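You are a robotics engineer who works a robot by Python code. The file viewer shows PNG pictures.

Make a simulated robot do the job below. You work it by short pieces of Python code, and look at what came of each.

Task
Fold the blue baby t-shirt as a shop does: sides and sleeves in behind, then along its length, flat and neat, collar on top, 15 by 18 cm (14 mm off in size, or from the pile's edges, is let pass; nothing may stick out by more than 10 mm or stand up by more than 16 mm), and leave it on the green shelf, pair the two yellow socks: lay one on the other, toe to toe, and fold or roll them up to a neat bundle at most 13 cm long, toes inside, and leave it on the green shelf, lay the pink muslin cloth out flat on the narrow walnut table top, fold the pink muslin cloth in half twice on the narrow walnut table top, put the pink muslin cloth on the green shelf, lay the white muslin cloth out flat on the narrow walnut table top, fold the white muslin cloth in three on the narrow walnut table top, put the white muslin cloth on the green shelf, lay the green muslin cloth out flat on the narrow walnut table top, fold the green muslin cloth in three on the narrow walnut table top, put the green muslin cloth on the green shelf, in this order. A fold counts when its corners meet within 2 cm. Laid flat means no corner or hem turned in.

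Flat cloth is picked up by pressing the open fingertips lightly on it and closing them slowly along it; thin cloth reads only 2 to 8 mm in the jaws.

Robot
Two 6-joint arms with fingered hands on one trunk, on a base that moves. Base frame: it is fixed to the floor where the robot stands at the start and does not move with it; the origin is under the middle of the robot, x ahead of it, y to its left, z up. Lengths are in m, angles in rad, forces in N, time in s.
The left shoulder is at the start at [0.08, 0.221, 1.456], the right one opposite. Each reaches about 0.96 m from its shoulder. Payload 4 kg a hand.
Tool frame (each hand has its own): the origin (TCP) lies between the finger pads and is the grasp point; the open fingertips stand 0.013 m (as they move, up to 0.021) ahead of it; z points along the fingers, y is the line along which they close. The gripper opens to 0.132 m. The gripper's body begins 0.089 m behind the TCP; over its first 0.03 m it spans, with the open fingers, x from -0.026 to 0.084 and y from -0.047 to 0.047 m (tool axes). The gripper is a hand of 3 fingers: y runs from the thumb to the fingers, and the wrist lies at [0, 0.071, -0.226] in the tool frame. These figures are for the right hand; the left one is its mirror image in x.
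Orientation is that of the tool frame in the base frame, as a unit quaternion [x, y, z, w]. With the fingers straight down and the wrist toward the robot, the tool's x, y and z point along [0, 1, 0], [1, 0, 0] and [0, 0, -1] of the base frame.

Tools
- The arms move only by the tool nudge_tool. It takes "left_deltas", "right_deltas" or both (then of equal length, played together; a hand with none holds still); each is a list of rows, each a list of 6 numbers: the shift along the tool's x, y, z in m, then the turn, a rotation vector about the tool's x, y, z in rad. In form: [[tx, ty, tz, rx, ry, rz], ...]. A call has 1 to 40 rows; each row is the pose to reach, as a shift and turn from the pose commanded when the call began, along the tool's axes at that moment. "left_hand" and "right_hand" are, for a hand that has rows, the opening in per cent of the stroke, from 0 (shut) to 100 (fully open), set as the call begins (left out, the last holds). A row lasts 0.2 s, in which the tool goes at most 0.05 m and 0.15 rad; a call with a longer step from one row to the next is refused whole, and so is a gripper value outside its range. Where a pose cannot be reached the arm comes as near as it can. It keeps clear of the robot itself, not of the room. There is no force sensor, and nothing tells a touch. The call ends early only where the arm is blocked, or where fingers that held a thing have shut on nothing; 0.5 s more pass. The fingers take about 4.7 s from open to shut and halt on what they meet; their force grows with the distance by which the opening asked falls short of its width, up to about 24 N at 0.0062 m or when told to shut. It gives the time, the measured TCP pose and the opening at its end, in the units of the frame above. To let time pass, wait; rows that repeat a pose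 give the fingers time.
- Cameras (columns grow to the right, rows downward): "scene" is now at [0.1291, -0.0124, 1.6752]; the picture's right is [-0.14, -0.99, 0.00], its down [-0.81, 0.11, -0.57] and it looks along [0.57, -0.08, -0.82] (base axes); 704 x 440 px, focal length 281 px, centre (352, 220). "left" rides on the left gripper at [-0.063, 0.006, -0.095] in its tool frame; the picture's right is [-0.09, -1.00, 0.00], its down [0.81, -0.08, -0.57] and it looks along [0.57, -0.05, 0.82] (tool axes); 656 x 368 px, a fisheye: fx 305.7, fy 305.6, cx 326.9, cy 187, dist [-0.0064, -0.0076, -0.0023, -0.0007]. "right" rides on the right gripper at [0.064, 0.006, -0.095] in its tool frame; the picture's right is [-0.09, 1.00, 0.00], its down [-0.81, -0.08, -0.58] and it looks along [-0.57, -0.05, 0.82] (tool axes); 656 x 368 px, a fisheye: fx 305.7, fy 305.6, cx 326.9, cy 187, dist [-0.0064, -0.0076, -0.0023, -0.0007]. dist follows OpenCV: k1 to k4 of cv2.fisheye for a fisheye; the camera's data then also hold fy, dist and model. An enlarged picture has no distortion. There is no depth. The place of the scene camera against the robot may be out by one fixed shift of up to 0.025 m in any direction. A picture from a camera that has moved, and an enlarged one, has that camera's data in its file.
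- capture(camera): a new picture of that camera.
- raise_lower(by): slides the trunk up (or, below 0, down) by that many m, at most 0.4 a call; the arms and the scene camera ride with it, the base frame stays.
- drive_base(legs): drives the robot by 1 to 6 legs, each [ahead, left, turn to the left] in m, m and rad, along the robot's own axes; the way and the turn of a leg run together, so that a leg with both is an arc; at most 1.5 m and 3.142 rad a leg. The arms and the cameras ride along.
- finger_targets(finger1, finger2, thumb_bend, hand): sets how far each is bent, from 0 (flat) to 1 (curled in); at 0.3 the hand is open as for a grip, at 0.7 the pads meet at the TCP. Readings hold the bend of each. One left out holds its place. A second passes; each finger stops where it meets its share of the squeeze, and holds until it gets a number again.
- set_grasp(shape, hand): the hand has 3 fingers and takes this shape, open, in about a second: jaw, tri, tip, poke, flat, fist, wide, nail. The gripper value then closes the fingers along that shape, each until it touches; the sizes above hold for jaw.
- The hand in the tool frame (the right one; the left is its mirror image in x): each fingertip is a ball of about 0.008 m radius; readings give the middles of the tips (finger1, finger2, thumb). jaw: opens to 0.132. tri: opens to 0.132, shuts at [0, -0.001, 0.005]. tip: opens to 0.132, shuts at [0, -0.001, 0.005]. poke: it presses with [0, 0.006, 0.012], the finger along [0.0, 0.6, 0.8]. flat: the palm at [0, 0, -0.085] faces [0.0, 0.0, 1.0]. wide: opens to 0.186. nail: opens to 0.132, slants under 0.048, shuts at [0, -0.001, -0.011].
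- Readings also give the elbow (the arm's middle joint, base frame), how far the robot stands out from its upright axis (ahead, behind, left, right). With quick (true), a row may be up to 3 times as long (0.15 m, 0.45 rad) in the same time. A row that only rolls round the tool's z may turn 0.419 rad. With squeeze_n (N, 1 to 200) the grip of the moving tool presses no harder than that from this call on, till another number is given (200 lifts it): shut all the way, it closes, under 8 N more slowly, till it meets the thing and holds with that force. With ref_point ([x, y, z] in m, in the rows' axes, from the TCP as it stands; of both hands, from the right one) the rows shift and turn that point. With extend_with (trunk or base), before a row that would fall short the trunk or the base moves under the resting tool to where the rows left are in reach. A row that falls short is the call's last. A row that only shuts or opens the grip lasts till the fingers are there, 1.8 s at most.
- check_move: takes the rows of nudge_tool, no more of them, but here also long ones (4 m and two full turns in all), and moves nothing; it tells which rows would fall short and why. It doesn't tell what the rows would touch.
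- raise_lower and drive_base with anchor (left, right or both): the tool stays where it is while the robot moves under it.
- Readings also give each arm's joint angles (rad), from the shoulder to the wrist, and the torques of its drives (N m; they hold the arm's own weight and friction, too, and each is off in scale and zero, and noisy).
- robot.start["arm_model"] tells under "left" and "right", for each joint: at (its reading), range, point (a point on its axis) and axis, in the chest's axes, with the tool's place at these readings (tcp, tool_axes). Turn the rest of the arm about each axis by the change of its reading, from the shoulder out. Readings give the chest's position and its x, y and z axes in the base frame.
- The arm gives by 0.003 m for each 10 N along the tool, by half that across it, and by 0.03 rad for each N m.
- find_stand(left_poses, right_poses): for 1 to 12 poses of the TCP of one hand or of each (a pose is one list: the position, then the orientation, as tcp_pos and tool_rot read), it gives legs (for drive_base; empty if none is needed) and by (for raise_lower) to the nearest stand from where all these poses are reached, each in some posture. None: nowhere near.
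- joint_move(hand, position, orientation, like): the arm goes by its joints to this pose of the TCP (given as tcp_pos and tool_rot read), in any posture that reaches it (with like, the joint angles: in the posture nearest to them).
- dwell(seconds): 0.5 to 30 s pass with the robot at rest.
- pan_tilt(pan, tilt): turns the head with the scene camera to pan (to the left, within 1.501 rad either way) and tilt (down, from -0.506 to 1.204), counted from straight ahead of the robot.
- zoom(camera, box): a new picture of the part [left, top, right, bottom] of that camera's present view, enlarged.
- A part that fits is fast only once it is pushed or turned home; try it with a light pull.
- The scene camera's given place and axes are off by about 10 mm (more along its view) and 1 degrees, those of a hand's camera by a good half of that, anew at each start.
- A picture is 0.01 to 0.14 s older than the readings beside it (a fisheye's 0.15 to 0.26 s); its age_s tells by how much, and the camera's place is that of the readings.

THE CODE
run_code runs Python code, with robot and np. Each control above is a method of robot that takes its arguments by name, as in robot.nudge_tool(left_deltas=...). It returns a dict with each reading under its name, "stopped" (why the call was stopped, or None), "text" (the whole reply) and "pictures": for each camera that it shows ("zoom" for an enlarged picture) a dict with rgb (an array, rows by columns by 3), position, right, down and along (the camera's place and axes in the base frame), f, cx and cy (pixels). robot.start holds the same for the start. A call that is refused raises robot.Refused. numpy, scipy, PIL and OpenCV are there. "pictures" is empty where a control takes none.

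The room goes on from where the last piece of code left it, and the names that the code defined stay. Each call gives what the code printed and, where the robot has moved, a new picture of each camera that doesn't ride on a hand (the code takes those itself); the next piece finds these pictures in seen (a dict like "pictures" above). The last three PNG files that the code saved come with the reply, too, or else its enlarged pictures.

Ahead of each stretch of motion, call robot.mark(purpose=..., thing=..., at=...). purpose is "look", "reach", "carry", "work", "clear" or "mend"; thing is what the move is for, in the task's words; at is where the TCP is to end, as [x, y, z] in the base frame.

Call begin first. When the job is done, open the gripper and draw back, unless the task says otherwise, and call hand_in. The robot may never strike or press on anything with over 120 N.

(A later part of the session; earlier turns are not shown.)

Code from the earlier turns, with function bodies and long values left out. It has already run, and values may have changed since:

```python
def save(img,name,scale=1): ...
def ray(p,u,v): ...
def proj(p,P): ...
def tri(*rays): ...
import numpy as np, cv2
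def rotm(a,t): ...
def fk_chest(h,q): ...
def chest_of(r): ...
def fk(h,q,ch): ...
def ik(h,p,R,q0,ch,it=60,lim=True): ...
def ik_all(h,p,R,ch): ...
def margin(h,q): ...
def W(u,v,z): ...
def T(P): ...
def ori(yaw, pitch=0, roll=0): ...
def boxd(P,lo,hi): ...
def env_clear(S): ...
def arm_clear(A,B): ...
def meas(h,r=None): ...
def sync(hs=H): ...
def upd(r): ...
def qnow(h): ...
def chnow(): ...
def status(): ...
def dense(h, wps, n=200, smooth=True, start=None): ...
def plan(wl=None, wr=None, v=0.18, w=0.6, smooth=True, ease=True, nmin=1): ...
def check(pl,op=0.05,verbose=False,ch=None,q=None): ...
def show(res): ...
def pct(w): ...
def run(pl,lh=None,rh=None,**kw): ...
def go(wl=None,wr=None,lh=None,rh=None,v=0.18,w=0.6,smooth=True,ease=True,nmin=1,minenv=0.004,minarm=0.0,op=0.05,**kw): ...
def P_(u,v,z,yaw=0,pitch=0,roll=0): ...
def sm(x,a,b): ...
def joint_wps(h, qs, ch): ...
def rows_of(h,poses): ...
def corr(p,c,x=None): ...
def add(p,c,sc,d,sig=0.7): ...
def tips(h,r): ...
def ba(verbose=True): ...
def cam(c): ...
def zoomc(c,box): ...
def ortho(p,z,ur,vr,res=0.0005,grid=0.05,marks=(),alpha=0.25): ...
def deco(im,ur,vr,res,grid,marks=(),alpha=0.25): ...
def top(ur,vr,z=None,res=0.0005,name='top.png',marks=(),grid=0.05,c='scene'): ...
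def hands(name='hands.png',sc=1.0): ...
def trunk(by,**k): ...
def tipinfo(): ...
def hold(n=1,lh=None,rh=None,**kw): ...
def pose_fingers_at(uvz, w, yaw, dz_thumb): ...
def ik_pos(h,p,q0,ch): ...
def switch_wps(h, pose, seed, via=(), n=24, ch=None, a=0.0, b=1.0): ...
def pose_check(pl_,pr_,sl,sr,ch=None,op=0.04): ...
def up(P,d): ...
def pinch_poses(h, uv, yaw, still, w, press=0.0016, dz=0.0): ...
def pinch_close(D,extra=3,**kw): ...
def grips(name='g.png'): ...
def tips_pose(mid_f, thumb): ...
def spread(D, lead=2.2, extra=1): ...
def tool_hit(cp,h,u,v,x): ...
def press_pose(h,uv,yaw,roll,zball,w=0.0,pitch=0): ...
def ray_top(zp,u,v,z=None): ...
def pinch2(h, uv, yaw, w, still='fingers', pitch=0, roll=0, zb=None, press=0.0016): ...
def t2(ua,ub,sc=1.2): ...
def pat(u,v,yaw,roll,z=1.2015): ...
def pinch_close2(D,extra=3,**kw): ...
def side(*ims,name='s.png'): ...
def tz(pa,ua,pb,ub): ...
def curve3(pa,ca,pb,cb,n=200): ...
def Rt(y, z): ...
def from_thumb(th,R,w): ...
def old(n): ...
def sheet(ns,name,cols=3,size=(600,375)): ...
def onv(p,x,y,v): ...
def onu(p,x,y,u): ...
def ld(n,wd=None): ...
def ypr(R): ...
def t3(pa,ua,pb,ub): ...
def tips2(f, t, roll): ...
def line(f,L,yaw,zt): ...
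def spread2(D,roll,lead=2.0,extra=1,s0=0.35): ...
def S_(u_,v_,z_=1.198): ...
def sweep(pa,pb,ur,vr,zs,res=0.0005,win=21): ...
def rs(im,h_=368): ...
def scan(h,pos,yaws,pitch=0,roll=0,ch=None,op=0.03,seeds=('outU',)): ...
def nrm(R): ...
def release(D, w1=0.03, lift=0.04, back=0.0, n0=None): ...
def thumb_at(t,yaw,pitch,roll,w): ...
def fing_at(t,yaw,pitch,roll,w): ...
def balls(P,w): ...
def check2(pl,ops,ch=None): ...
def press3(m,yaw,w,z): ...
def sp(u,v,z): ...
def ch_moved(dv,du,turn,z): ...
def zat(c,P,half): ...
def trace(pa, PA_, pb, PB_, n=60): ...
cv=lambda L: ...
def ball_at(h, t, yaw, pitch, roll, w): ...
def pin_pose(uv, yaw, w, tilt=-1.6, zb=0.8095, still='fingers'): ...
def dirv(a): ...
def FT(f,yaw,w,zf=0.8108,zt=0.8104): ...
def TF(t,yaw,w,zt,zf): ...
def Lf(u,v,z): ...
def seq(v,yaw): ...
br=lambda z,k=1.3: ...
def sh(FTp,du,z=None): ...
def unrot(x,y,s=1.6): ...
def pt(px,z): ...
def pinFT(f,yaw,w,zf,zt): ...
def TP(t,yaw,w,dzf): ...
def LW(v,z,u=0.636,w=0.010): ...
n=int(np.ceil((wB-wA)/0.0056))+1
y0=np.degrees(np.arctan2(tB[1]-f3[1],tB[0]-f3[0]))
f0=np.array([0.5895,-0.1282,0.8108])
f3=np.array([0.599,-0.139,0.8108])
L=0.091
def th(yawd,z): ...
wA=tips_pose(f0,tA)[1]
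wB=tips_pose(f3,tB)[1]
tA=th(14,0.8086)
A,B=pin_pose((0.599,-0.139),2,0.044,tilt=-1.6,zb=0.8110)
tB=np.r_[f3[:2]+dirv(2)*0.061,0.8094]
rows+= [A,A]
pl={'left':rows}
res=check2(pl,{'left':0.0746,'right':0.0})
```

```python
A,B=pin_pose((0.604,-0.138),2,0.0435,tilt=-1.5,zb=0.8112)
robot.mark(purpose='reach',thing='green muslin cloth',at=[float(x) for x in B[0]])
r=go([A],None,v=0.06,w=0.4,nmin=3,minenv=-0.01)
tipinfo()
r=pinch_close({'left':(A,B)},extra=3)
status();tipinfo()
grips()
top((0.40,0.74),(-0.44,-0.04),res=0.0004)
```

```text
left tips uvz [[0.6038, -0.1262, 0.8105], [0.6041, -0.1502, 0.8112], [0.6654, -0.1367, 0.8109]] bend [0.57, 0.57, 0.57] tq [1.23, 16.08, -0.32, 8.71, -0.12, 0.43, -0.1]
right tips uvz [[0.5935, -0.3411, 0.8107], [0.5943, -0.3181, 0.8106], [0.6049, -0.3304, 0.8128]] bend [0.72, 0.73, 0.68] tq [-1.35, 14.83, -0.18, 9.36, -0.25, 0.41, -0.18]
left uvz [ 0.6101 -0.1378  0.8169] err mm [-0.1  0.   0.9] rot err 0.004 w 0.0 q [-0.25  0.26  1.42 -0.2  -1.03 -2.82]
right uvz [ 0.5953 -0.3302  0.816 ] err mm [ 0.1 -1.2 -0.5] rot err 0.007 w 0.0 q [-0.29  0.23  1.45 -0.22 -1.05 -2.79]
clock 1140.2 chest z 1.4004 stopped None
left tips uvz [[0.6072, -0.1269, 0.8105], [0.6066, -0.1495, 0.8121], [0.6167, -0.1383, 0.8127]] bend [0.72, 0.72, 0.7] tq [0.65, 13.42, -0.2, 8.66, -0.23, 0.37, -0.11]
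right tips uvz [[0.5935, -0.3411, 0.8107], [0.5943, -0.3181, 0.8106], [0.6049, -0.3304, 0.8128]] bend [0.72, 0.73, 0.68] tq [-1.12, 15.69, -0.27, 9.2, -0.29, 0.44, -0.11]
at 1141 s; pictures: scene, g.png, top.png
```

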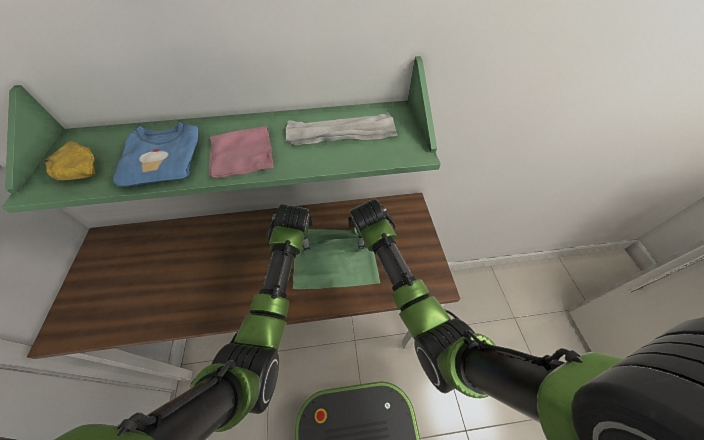

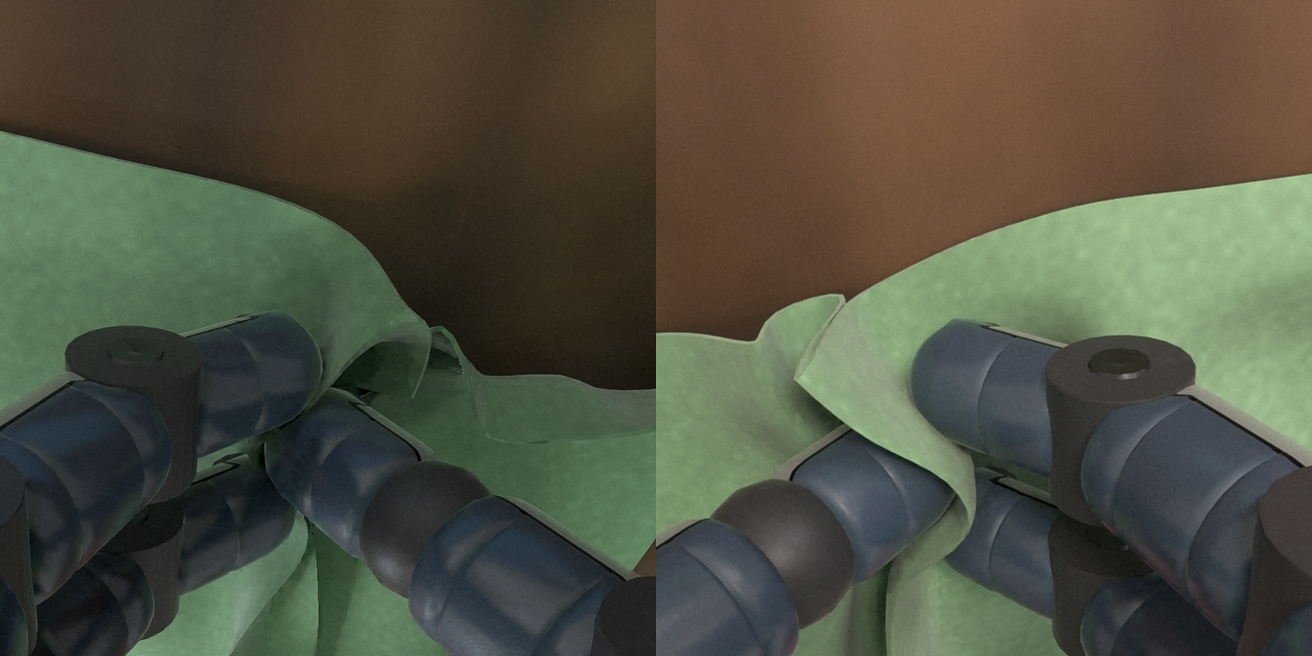

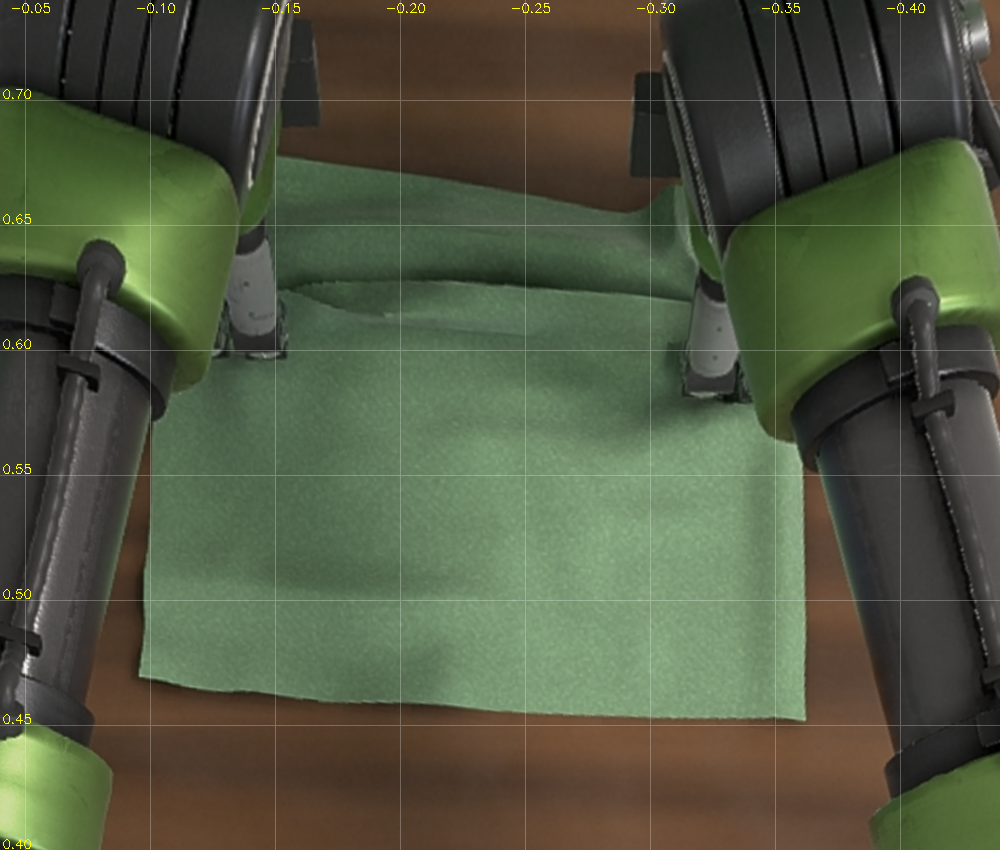

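```python
z1=zoomc('left',(300,90,420,210)); z2=zoomc('left',(280,170,400,290))
side(br(z1,1.8),br(z2,1.6),name='s.png')
a,b=hands(sc=1.2)
print(proj(b,W(0.612,-0.14,0.812)))
```

```text
[327.549  373.6619]
at 1145 s; pictures: s.png, hands.png
```

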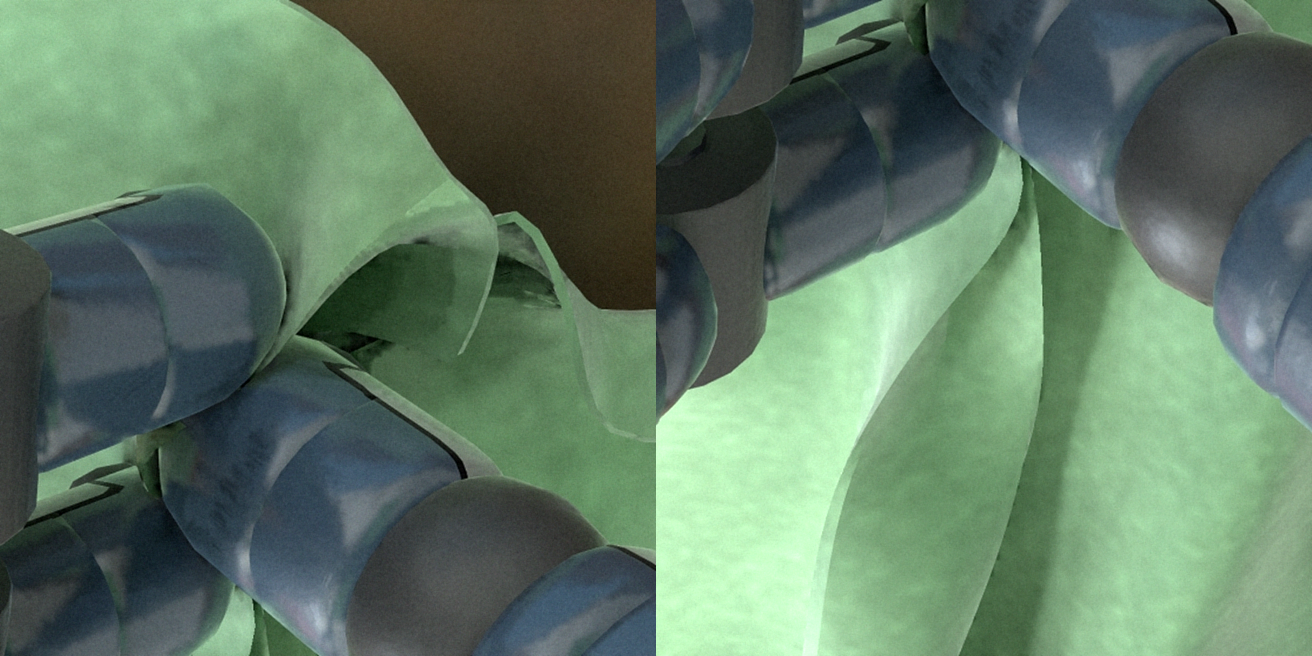

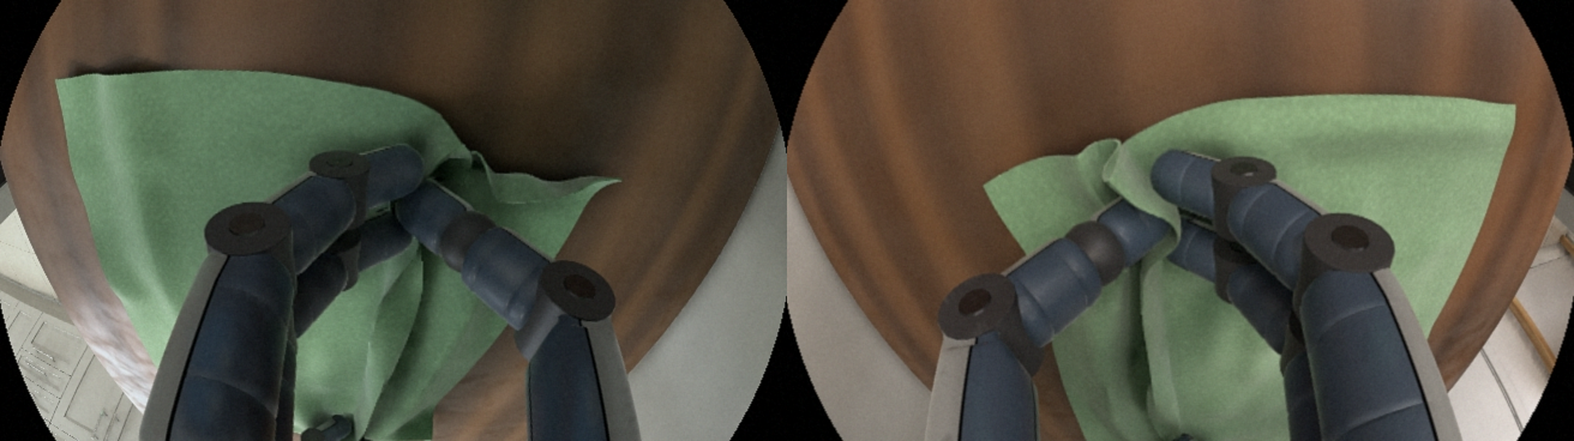

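```python
oL,oR=0.0335,0.020   # offsets in u against the white cloth's path
robot.mark(purpose='work',thing='green muslin cloth',at=[float(x) for x in W(0.595,-0.235,0.84)])
r=go([P_(0.609,-0.138,0.824,2,0),P_(0.604,-0.1395,0.838,2,0)],[P_(0.5945,-0.3295,0.824,0,0),P_(0.590,-0.329,0.838,0,0)],v=0.05,minenv=-0.01)
status();tipinfo()
grips()
a,b=hands(sc=1.2)
```

```text
left uvz [ 0.6039 -0.1399  0.8378] err mm [-0.1 -0.4 -0.2] rot err 0.005 w 0.0 q [-0.26  0.23  1.51 -0.22 -1.07 -2.82]
right uvz [ 0.5902 -0.3301  0.8367] err mm [ 0.2 -1.1 -1.3] rot err 0.006 w 0.0 q [-0.3   0.2   1.55 -0.22 -1.08 -2.8 ]
clock 1146.2 chest z 1.4004 stopped None
left tips uvz [[0.6011, -0.1289, 0.8314], [0.6005, -0.1516, 0.8329], [0.6106, -0.1403, 0.8338]] bend [0.72, 0.72, 0.7] tq [1.11, 13.98, -0.29, 9.19, -0.14, 0.44, -0.13]
right tips uvz [[0.5887, -0.341, 0.8313], [0.5894, -0.318, 0.8313], [0.5999, -0.3304, 0.8338]] bend [0.72, 0.73, 0.68] tq [-0.68, 15.41, -0.28, 9.29, -0.18, 0.41, -0.18]
at 1147 s; pictures: scene, g.png, hands.png
```

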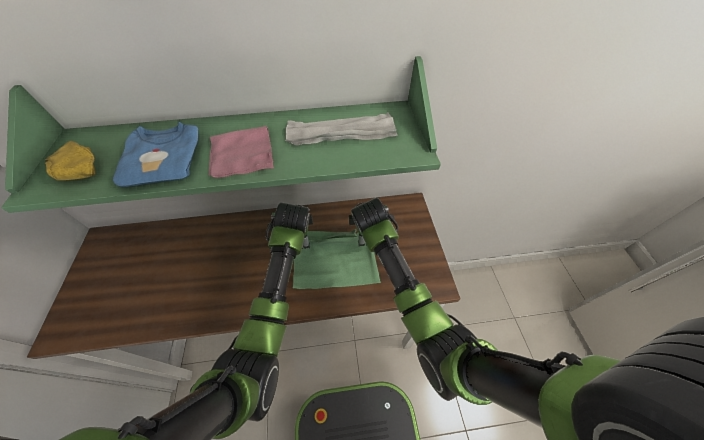

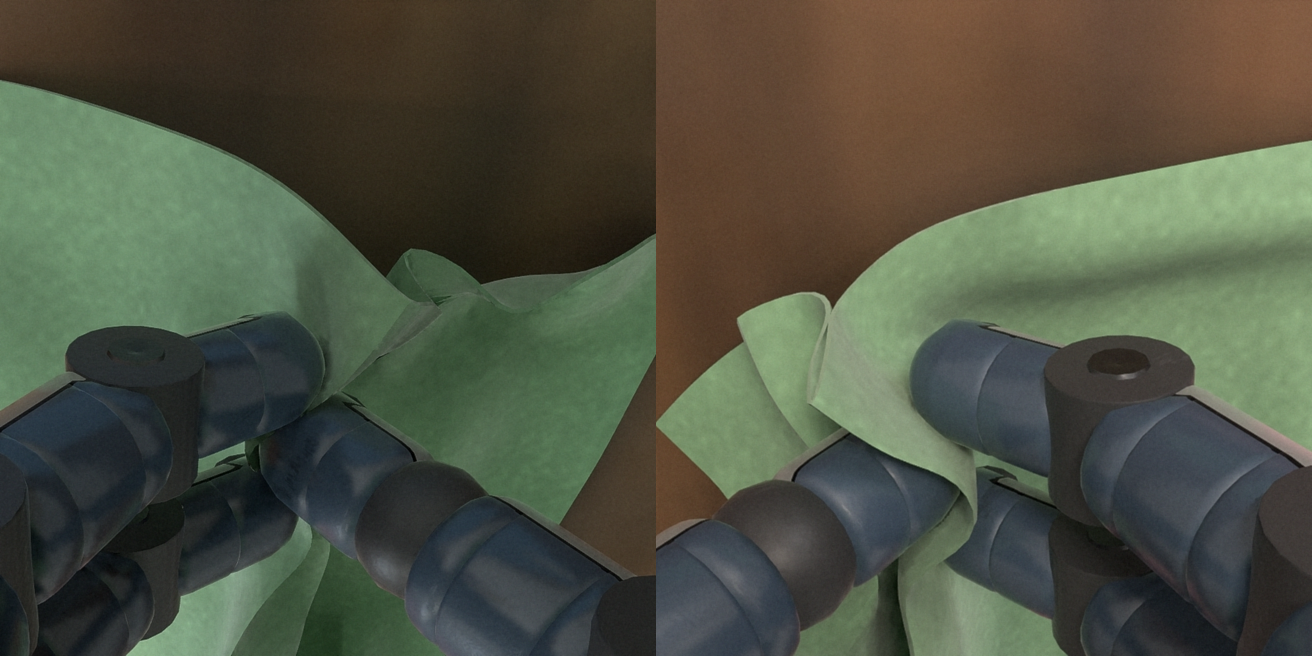

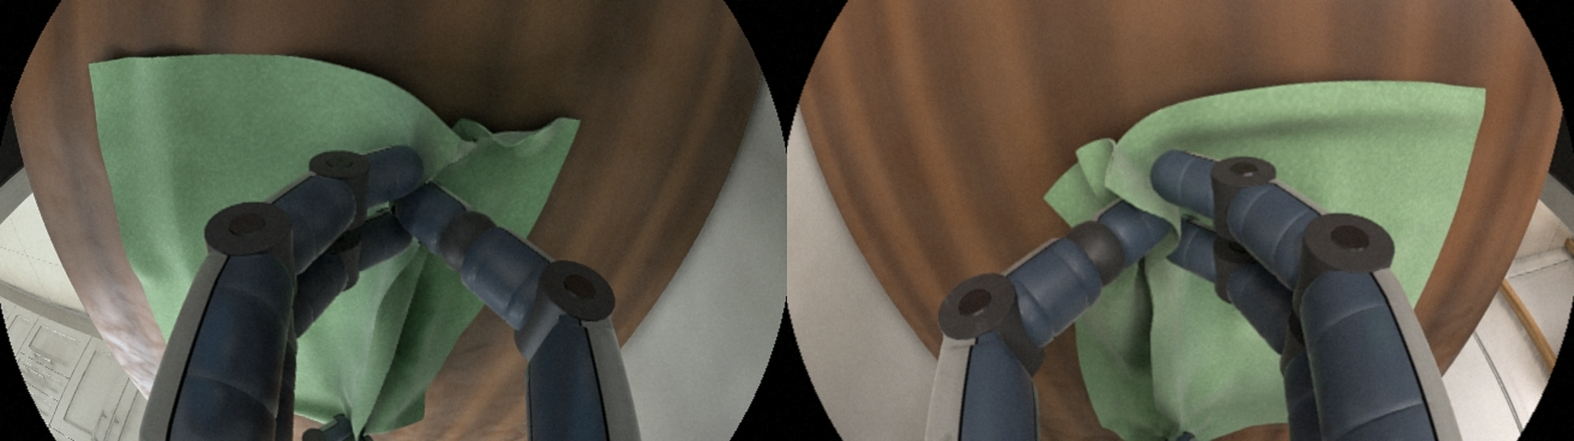

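```python
sw=[(0.568,0.846,0),(0.547,0.863,2),(0.517,0.870,10),(0.487,0.865,23),(0.465,0.852,35),(0.455,0.839,43)]
wl=[];wr=[]
for i,(u,z,p) in enumerate(sw):
    s=(0.5775-u)/(0.5775-0.433)
    wl.append(P_(u+0.0325+0.0035*s,-0.1395+0.005*s,z,2,p))
    wr.append(P_(u+0.018+0.005*s,-0.329+0.005*s,z+0.001,0,p))
robot.mark(purpose='work',thing='green muslin cloth',at=[float(x) for x in W(0.484,-0.23,0.839)])
r=go(wl,wr,v=0.07,w=0.45)
status();tipinfo()
a,b=hands(sc=1.2)
top((0.40,0.68),(-0.44,-0.04),res=0.0004)
```

```text
left uvz [ 0.4903 -0.1359  0.8396] err mm [-0.1 -0.7  0.6] rot err 0.002 w 0.0 q [-0.51 -0.37  1.82 -1.54 -0.52 -1.51]
right uvz [ 0.4773 -0.3253  0.8395] err mm [ 0.1 -0.6 -0.5] rot err 0.007 w 0.0 q [-0.64 -0.36  1.81 -1.53 -0.65 -1.53]
clock 1150.7 chest z 1.4004 stopped None
left tips uvz [[0.4927, -0.125, 0.833], [0.4913, -0.1485, 0.835], [0.498, -0.1364, 0.8412]] bend [0.71, 0.72, 0.7] tq [0.51, 3.01, -0.26, 8.83, -0.64, -0.12, -0.06]
right tips uvz [[0.4798, -0.3363, 0.8346], [0.4804, -0.3133, 0.8349], [0.4864, -0.3256, 0.844]] bend [0.72, 0.73, 0.68] tq [-1.51, 2.91, -0.25, 8.66, -0.71, -0.12, -0.07]
at 1152 s; pictures: scene, hands.png, top.png
```

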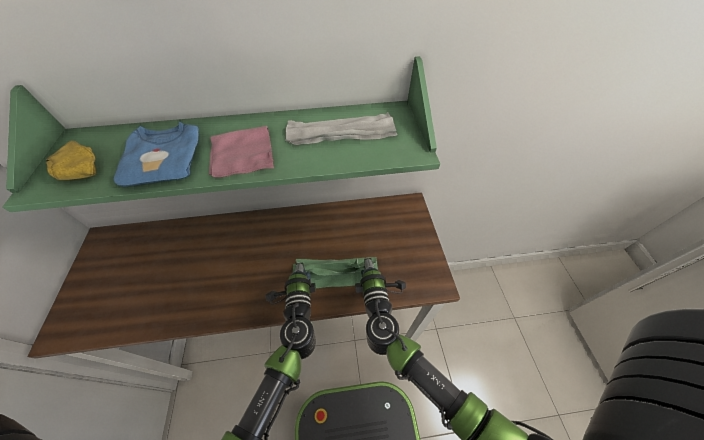

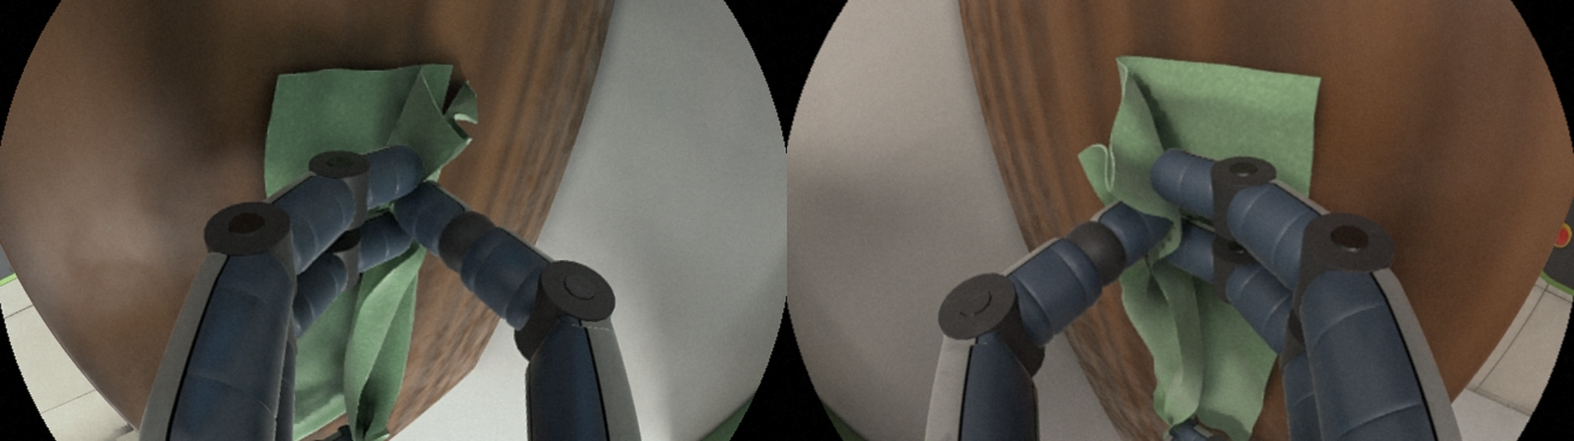

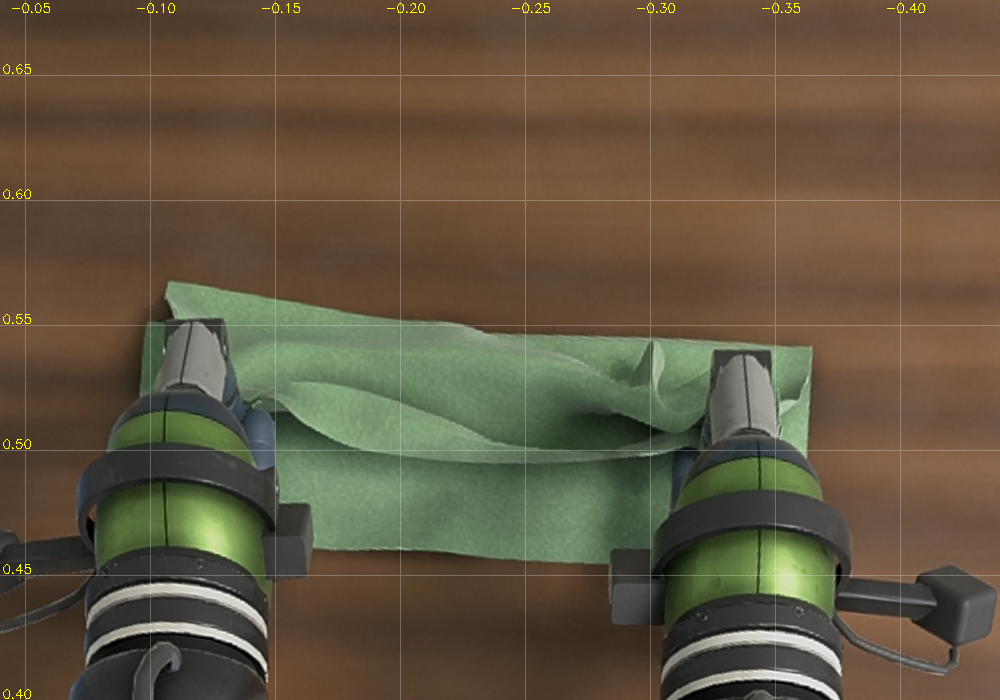

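```python
z1=zoomc('scene',(335,245,395,295)); z2=zoomc('right',(200,30,380,210)); z3=zoomc('left',(280,30,440,190))
save(br(z1,1.5),'z1.png'); side(br(z3,1.6),br(z2,1.3),name='s.png')
z4=zoomc('right',(240,190,420,368)); save(br(z4,1.3),'z4.png')
```

```text
at 1153 s; pictures: z1.png, s.png, z4.png
```

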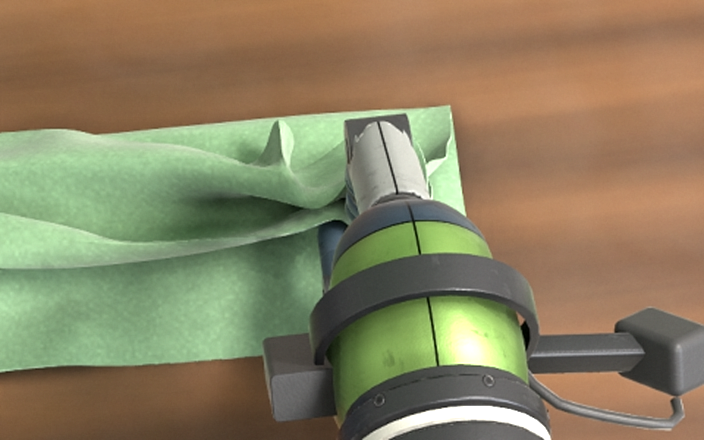

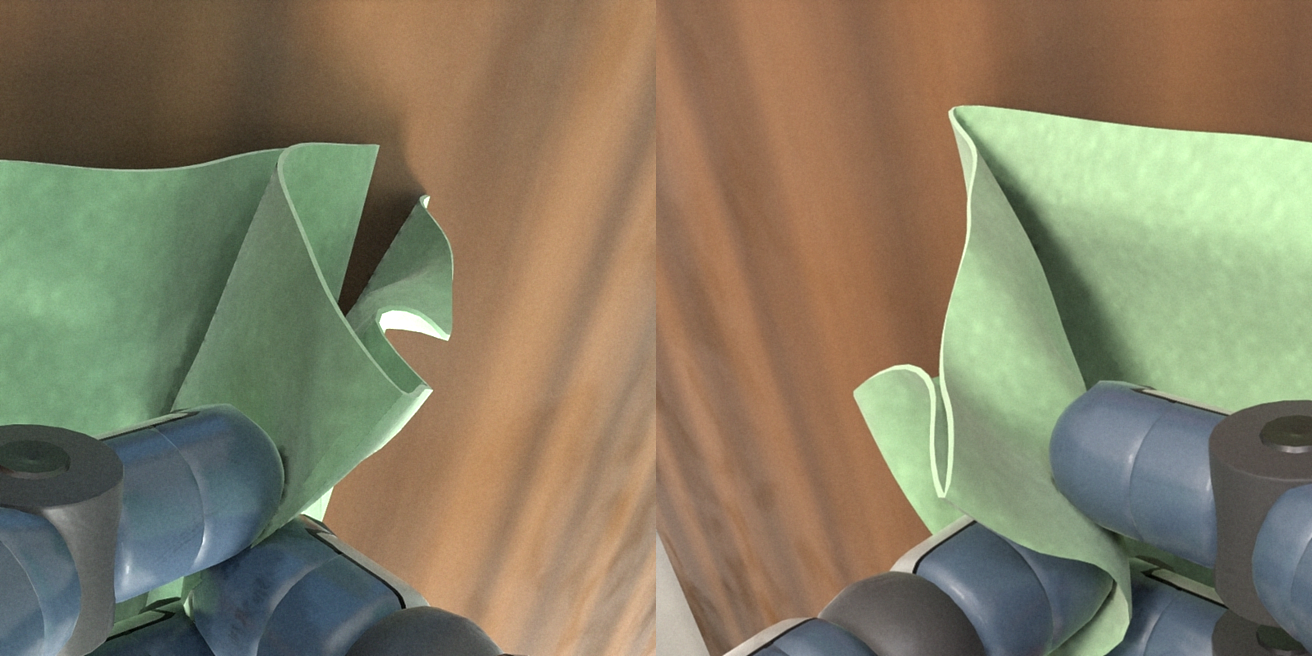

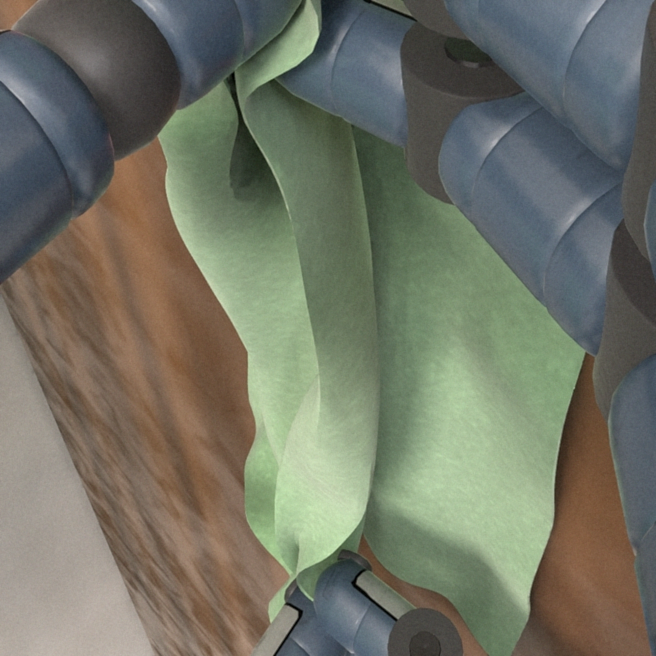

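```python
robot.mark(purpose='work',thing='green muslin cloth',at=[float(x) for x in W(0.465,-0.23,0.825)])
r=go([P_(0.480,-0.1345,0.832,2,43),P_(0.472,-0.1335,0.825,2,43)],[P_(0.467,-0.3245,0.833,0,43),P_(0.459,-0.3245,0.826,0,43)],v=0.05,minenv=0.0)
status();tipinfo()
a,b=hands(sc=1.2)
top((0.40,0.62),(-0.44,-0.04),res=0.0004)
```

```text
{'ik': 0, 'mar': (0.75, 'left', 4, [-0.54, -0.4, 1.79, -1.63, -0.55, -1.4]), 'env': (-0.007, 'fing', 'table', 'left', 4), 'arm': (0.093, 'wrist', 'wrist', 0), 'jump': 0.03, 'N': 5} {'left': [-0.54, -0.4, 1.79, -1.63, -0.55, -1.4], 'right': [-0.68, -0.39, 1.78, -1.59, -0.68, -1.45]}
Traceback (most recent call last):
  File "code496", line 2, in <module>
    r=go([P_(0.480,-0.1345,0.832,2,43),P_(0.472,-0.1335,0.825,2,43)],[P_(0.467,-0.3245,0.833,0,43),P_(0.459,-0.3245,0.826,0,43)],v=0.05,minenv=0.0)
RuntimeError: plan check failed
at 1153 s; pictures: none, as the robot has not moved
```

```python
wl=[P_(0.480,-0.1345,0.832,2,43),P_(0.472,-0.1335,0.825,2,43)];wr=[P_(0.467,-0.3245,0.833,0,43),P_(0.459,-0.3245,0.826,0,43)]
res=check2({'left':wl,'right':wr},{'left':0.0,'right':0.0})
if res[1]>-0.001 and res[0]<0.002:
    r=go(wl,wr,v=0.05,minenv=-0.02)
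    status();tipinfo()
    a,b=hands(sc=1.2)
    top((0.40,0.62),(-0.44,-0.04),res=0.0004)
```

```text
ik 0.0 mar 0.75 (0.007, 'fing', 'table', 'left', 1) (0.093, 'wrist', 'wrist', 0) 2 {'left': [-0.54, -0.4, 1.79, -1.63, -0.55, -1.4], 'right': [-0.68, -0.39, 1.78, -1.59, -0.68, -1.45]}
left uvz [ 0.4716 -0.1339  0.8258] err mm [-0.4 -0.4  0.8] rot err 0.002 w 0.0 q [-0.55 -0.4   1.8  -1.62 -0.56 -1.41]
right uvz [ 0.4598 -0.3248  0.8248] err mm [ 0.8 -0.3 -1.2] rot err 0.009 w 0.0 q [-0.69 -0.39  1.78 -1.59 -0.7  -1.44]
clock 1155.6 chest z 1.4004 stopped None
left tips uvz [[0.4739, -0.123, 0.8192], [0.4725, -0.1465, 0.8212], [0.4793, -0.1344, 0.8274]] bend [0.71, 0.72, 0.7] tq [0.68, 1.85, -0.32, 8.92, -0.57, -0.12, -0.11]
right tips uvz [[0.4624, -0.3357, 0.8199], [0.4629, -0.3127, 0.8202], [0.4689, -0.325, 0.8293]] bend [0.72, 0.73, 0.69] tq [-1.29, 3.17, 0.51, 8.67, -0.79, -0.22, -0.12]
at 1156 s; pictures: scene, hands.png, top.png
```

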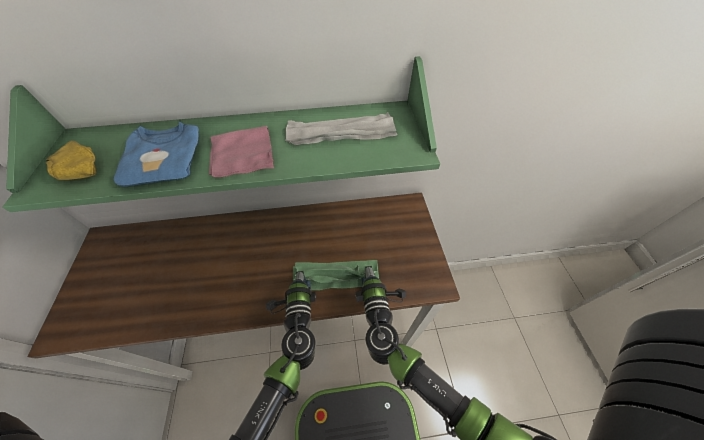

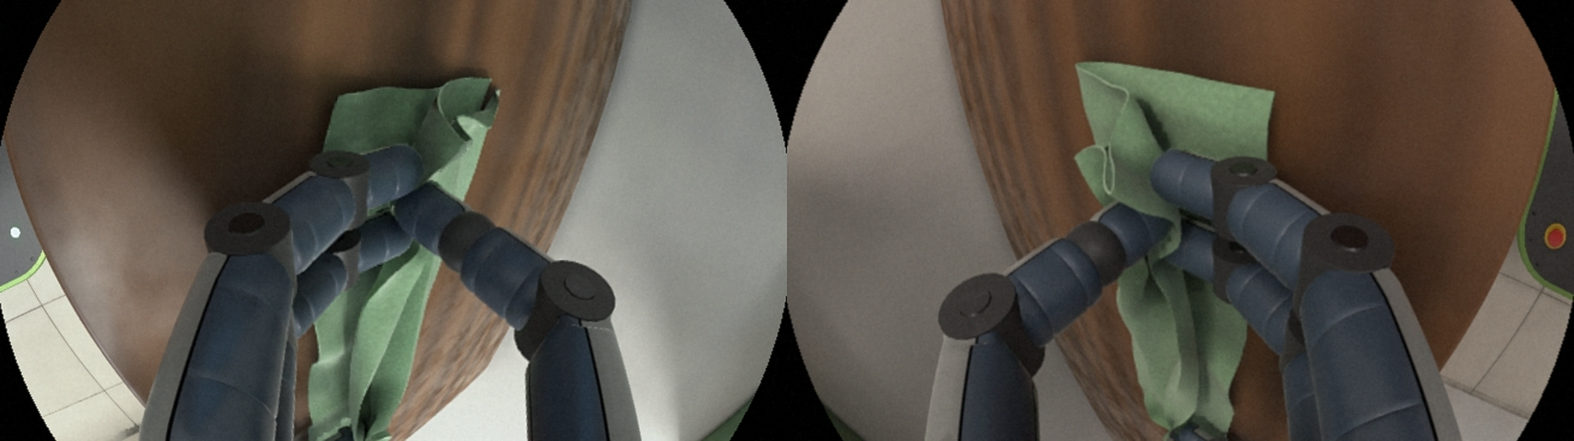

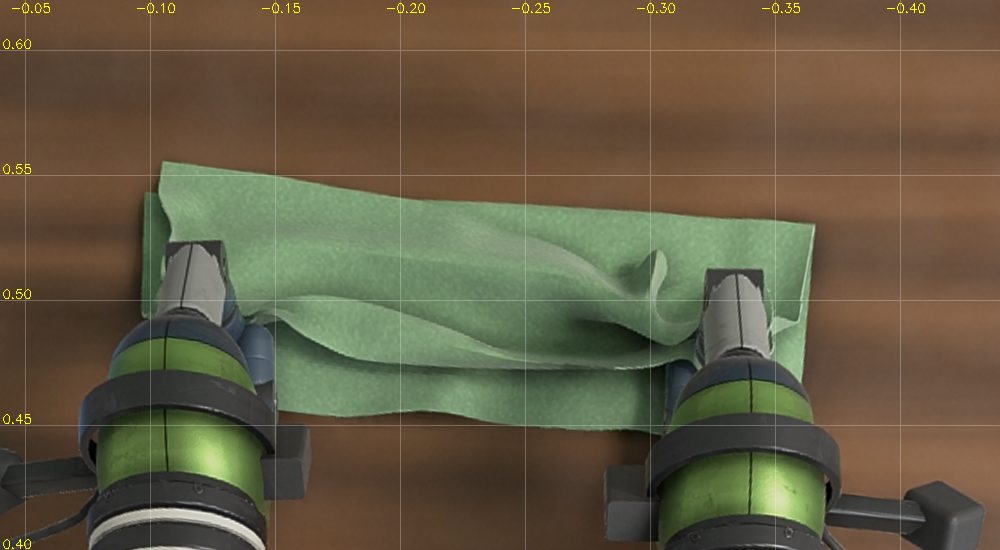

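```python
def seq2(v,yaw,o,dz=0):
    S=[(0.4305,0.8162,42,0.004),(0.428,0.8162,40,0.010),(0.423,0.816,36,0.014),(0.416,0.8155,31,0.014),(0.408,0.8148,25,0.014),(0.400,0.814,20,0.014),(0.392,0.814,17,0.014),(0.385,0.818,15,0.014),(0.382,0.832,13,0.014),(0.384,0.852,11,0.014),(0.388,0.864,10,0.014)]
    return [fing_at((u+o,v,z+dz),yaw,p,0,w) for u,z,p,w in S]
SL=seq2(-0.1335,2,0.039); SR=seq2(-0.3245,0,0.026,0.001)
pl={'left':SL[:6],'right':SR[:6]}
res=check2(pl,{'left':0.014,'right':0.014})
robot.mark(purpose='clear',thing='green muslin cloth',at=[float(x) for x in W(0.445,-0.23,0.825)])
r=run(pl,0.014,0.014)
status();tipinfo()
a,b=hands(sc=1.2)
top((0.40,0.62),(-0.44,-0.04),res=0.0004)
```

```text
ik 0.0 mar 0.62 (0.004, 'fing', 'table', 'left', 0) (0.086, 'wrist', 'wrist', 5) 6 {'left': [-0.45, -0.33, 1.95, -0.63, -0.73, -2.38], 'right': [-0.58, -0.33, 1.95, -0.73, -0.8, -2.27]}
left uvz [ 0.4519 -0.134   0.8246] err mm [ 0.  -1.   0.6] rot err 0.002 w 0.0154 q [-0.46 -0.34  1.96 -0.64 -0.73 -2.37]
right uvz [ 0.4392 -0.3246  0.8234] err mm [ 0.3 -0.1 -1.6] rot err 0.011 w 0.0131 q [-0.59 -0.33  1.95 -0.74 -0.81 -2.25]
clock 1157.5 chest z 1.4004 stopped None
left tips uvz [[0.4389, -0.1226, 0.8146], [0.4405, -0.1463, 0.8141], [0.4681, -0.1328, 0.8261]] bend [0.66, 0.65, 0.65] tq [1.26, 3.55, -0.23, 9.57, -0.34, 0.53, -0.12]
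right tips uvz [[0.4266, -0.3366, 0.8137], [0.4273, -0.3122, 0.8138], [0.4562, -0.3248, 0.8247]] bend [0.66, 0.66, 0.66] tq [-0.54, 4.23, -0.28, 8.88, -0.52, 0.38, -0.11]
at 1158 s; pictures: scene, hands.png, top.png
```

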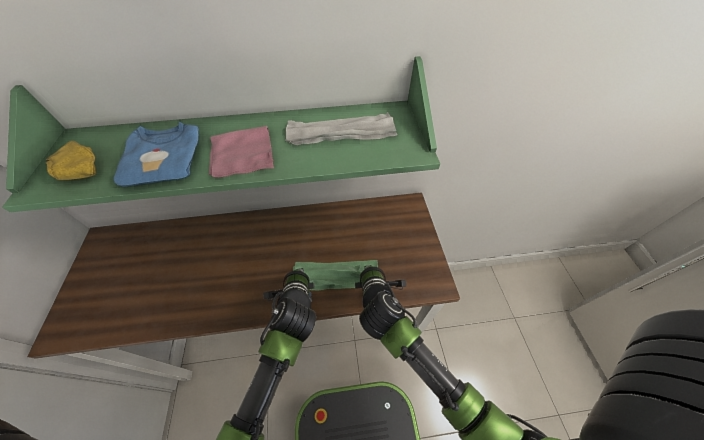

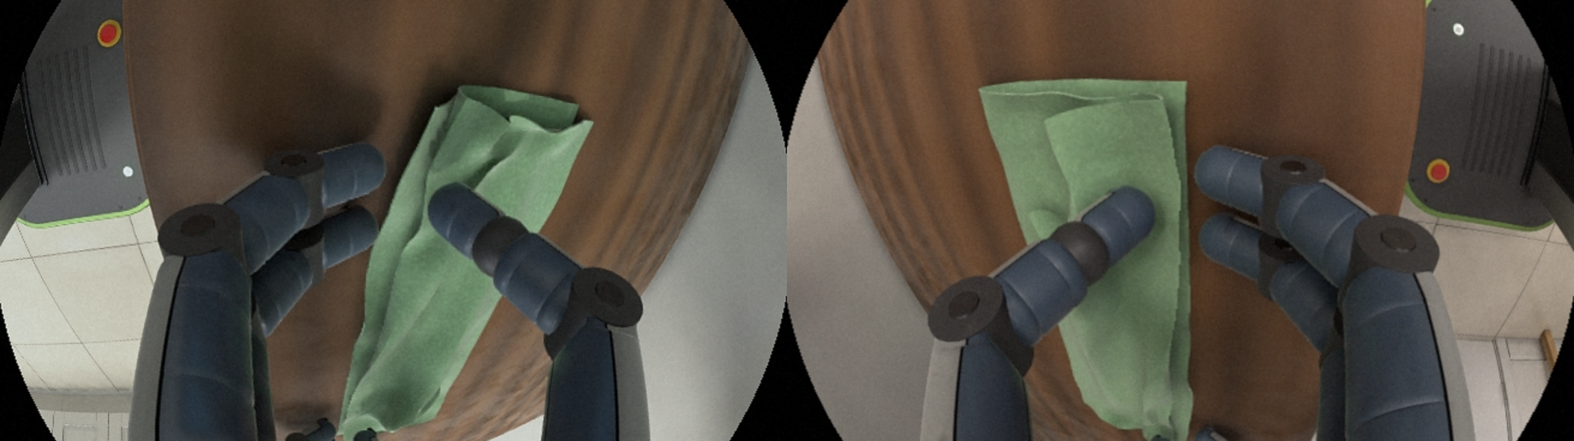

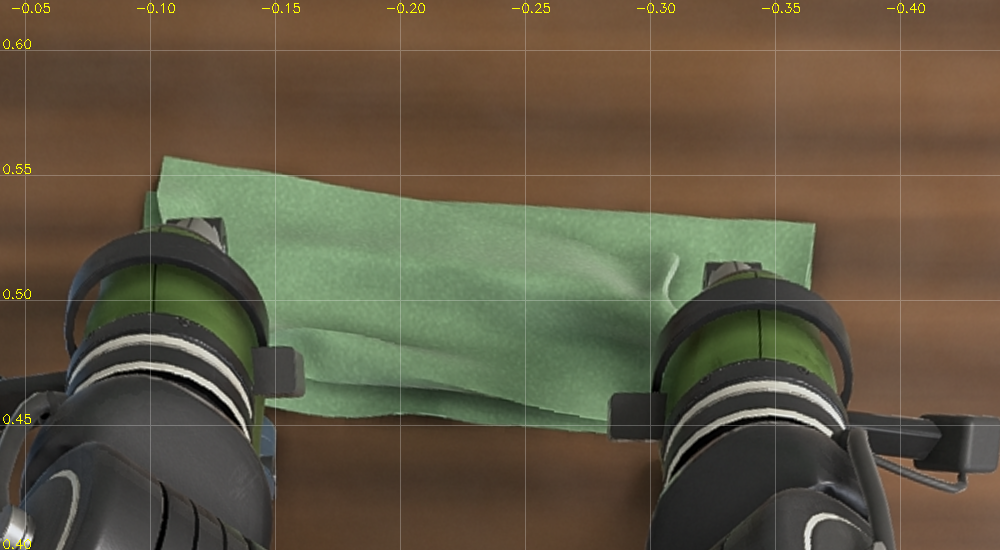

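```python
z2=zoomc('right',(150,50,340,240)); z3=zoomc('left',(340,40,510,210))
side(br(z3,1.6),br(z2,1.3),name='s.png')
z1=zoomc('scene',(335,245,395,295));save(br(z1,1.5),'z1.png')
```

```text
at 1158 s; pictures: s.png, z1.png
```

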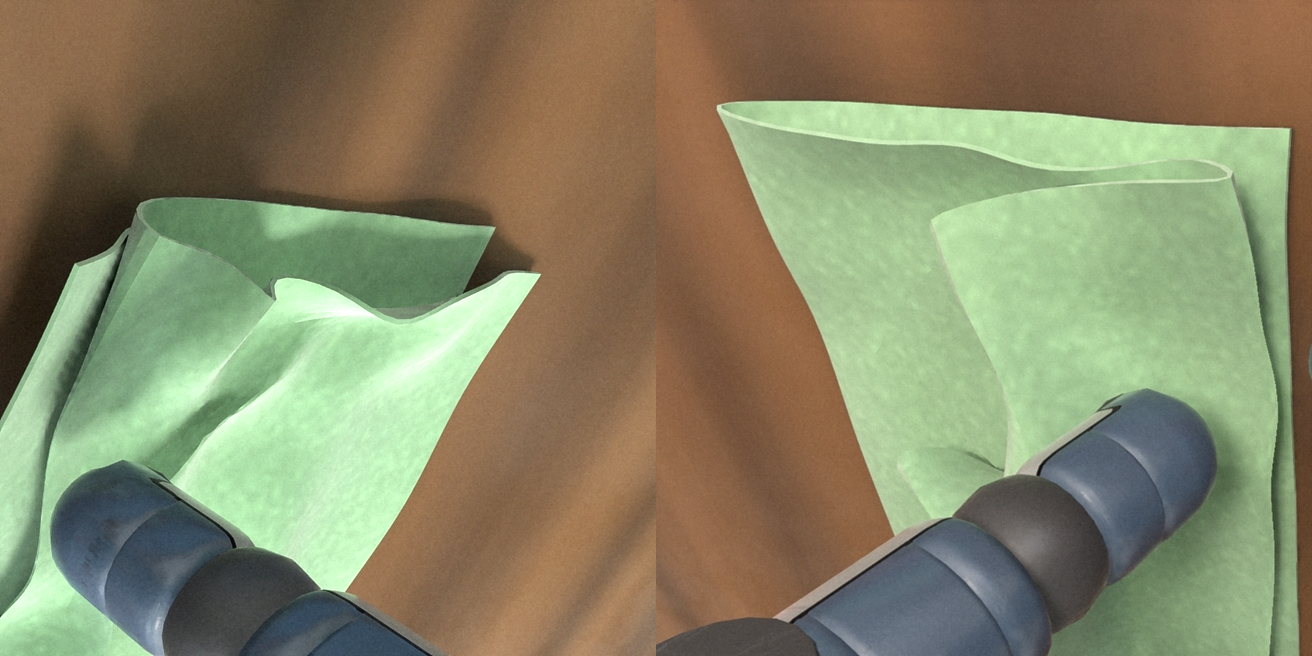

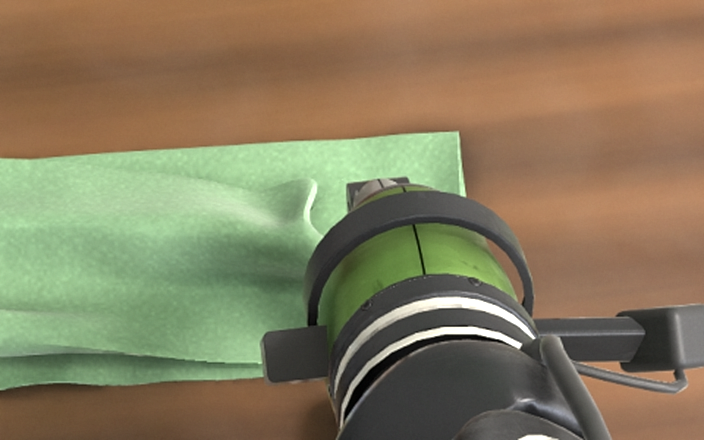

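```python
im1=ortho(a,0.808,(0.42,0.58),(-0.22,-0.07),res=0.00025,grid=0.02)
im2=ortho(b,0.808,(0.42,0.58),(-0.39,-0.24),res=0.00025,grid=0.02)
side(im1,im2,name='o.png')
import linecache
ks=[k for k in linecache.cache if k.startswith('code')]
print(len(ks),ks[:3],ks[-3:])
```

```text
501 ['code0', 'code1', 'code2'] ['code498', 'code499', 'code500']
at 1158 s; pictures: o.png
```

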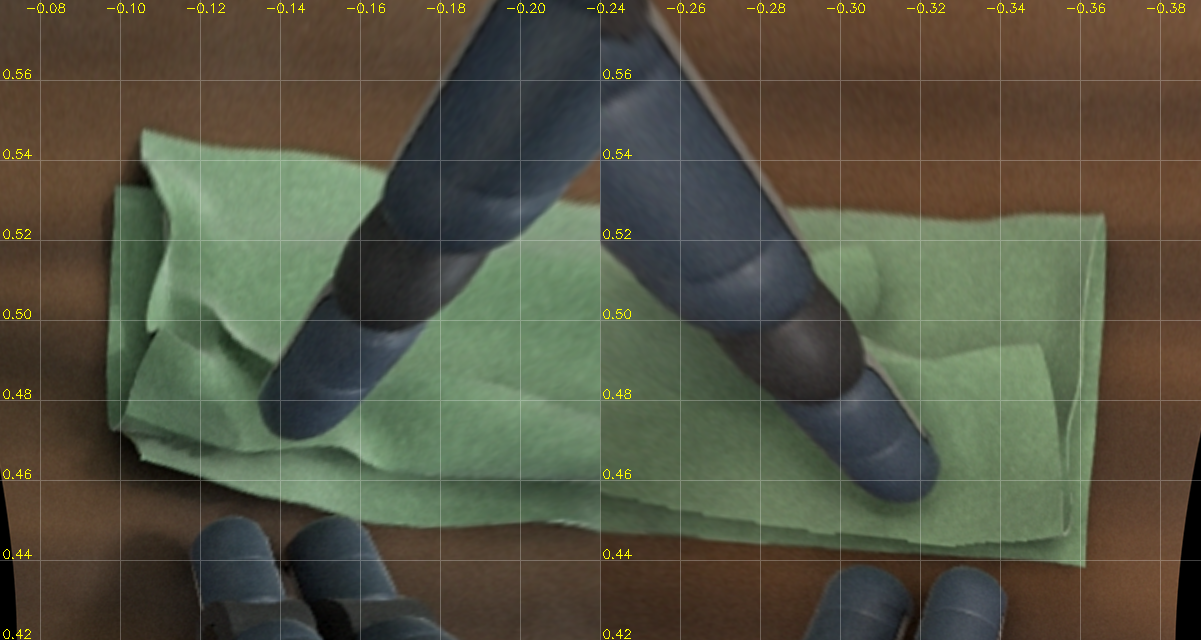

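```python
zl=zoomc('left',(280,290,390,368)); zr0=zoomc('right',(170,140,280,250))
save(br(zl,1.5),'z1.png'); save(br(zr0,1.3),'z2.png')
zrA=zoomc('right',(150,50,340,240))
print(np.round(T(zl['position']),3),np.round(T(zr0['position']),3))
```

```text
[ 0.409 -0.073  0.91 ] [ 0.403 -0.383  0.906]
at 1158 s; pictures: z1.png, z2.png
```

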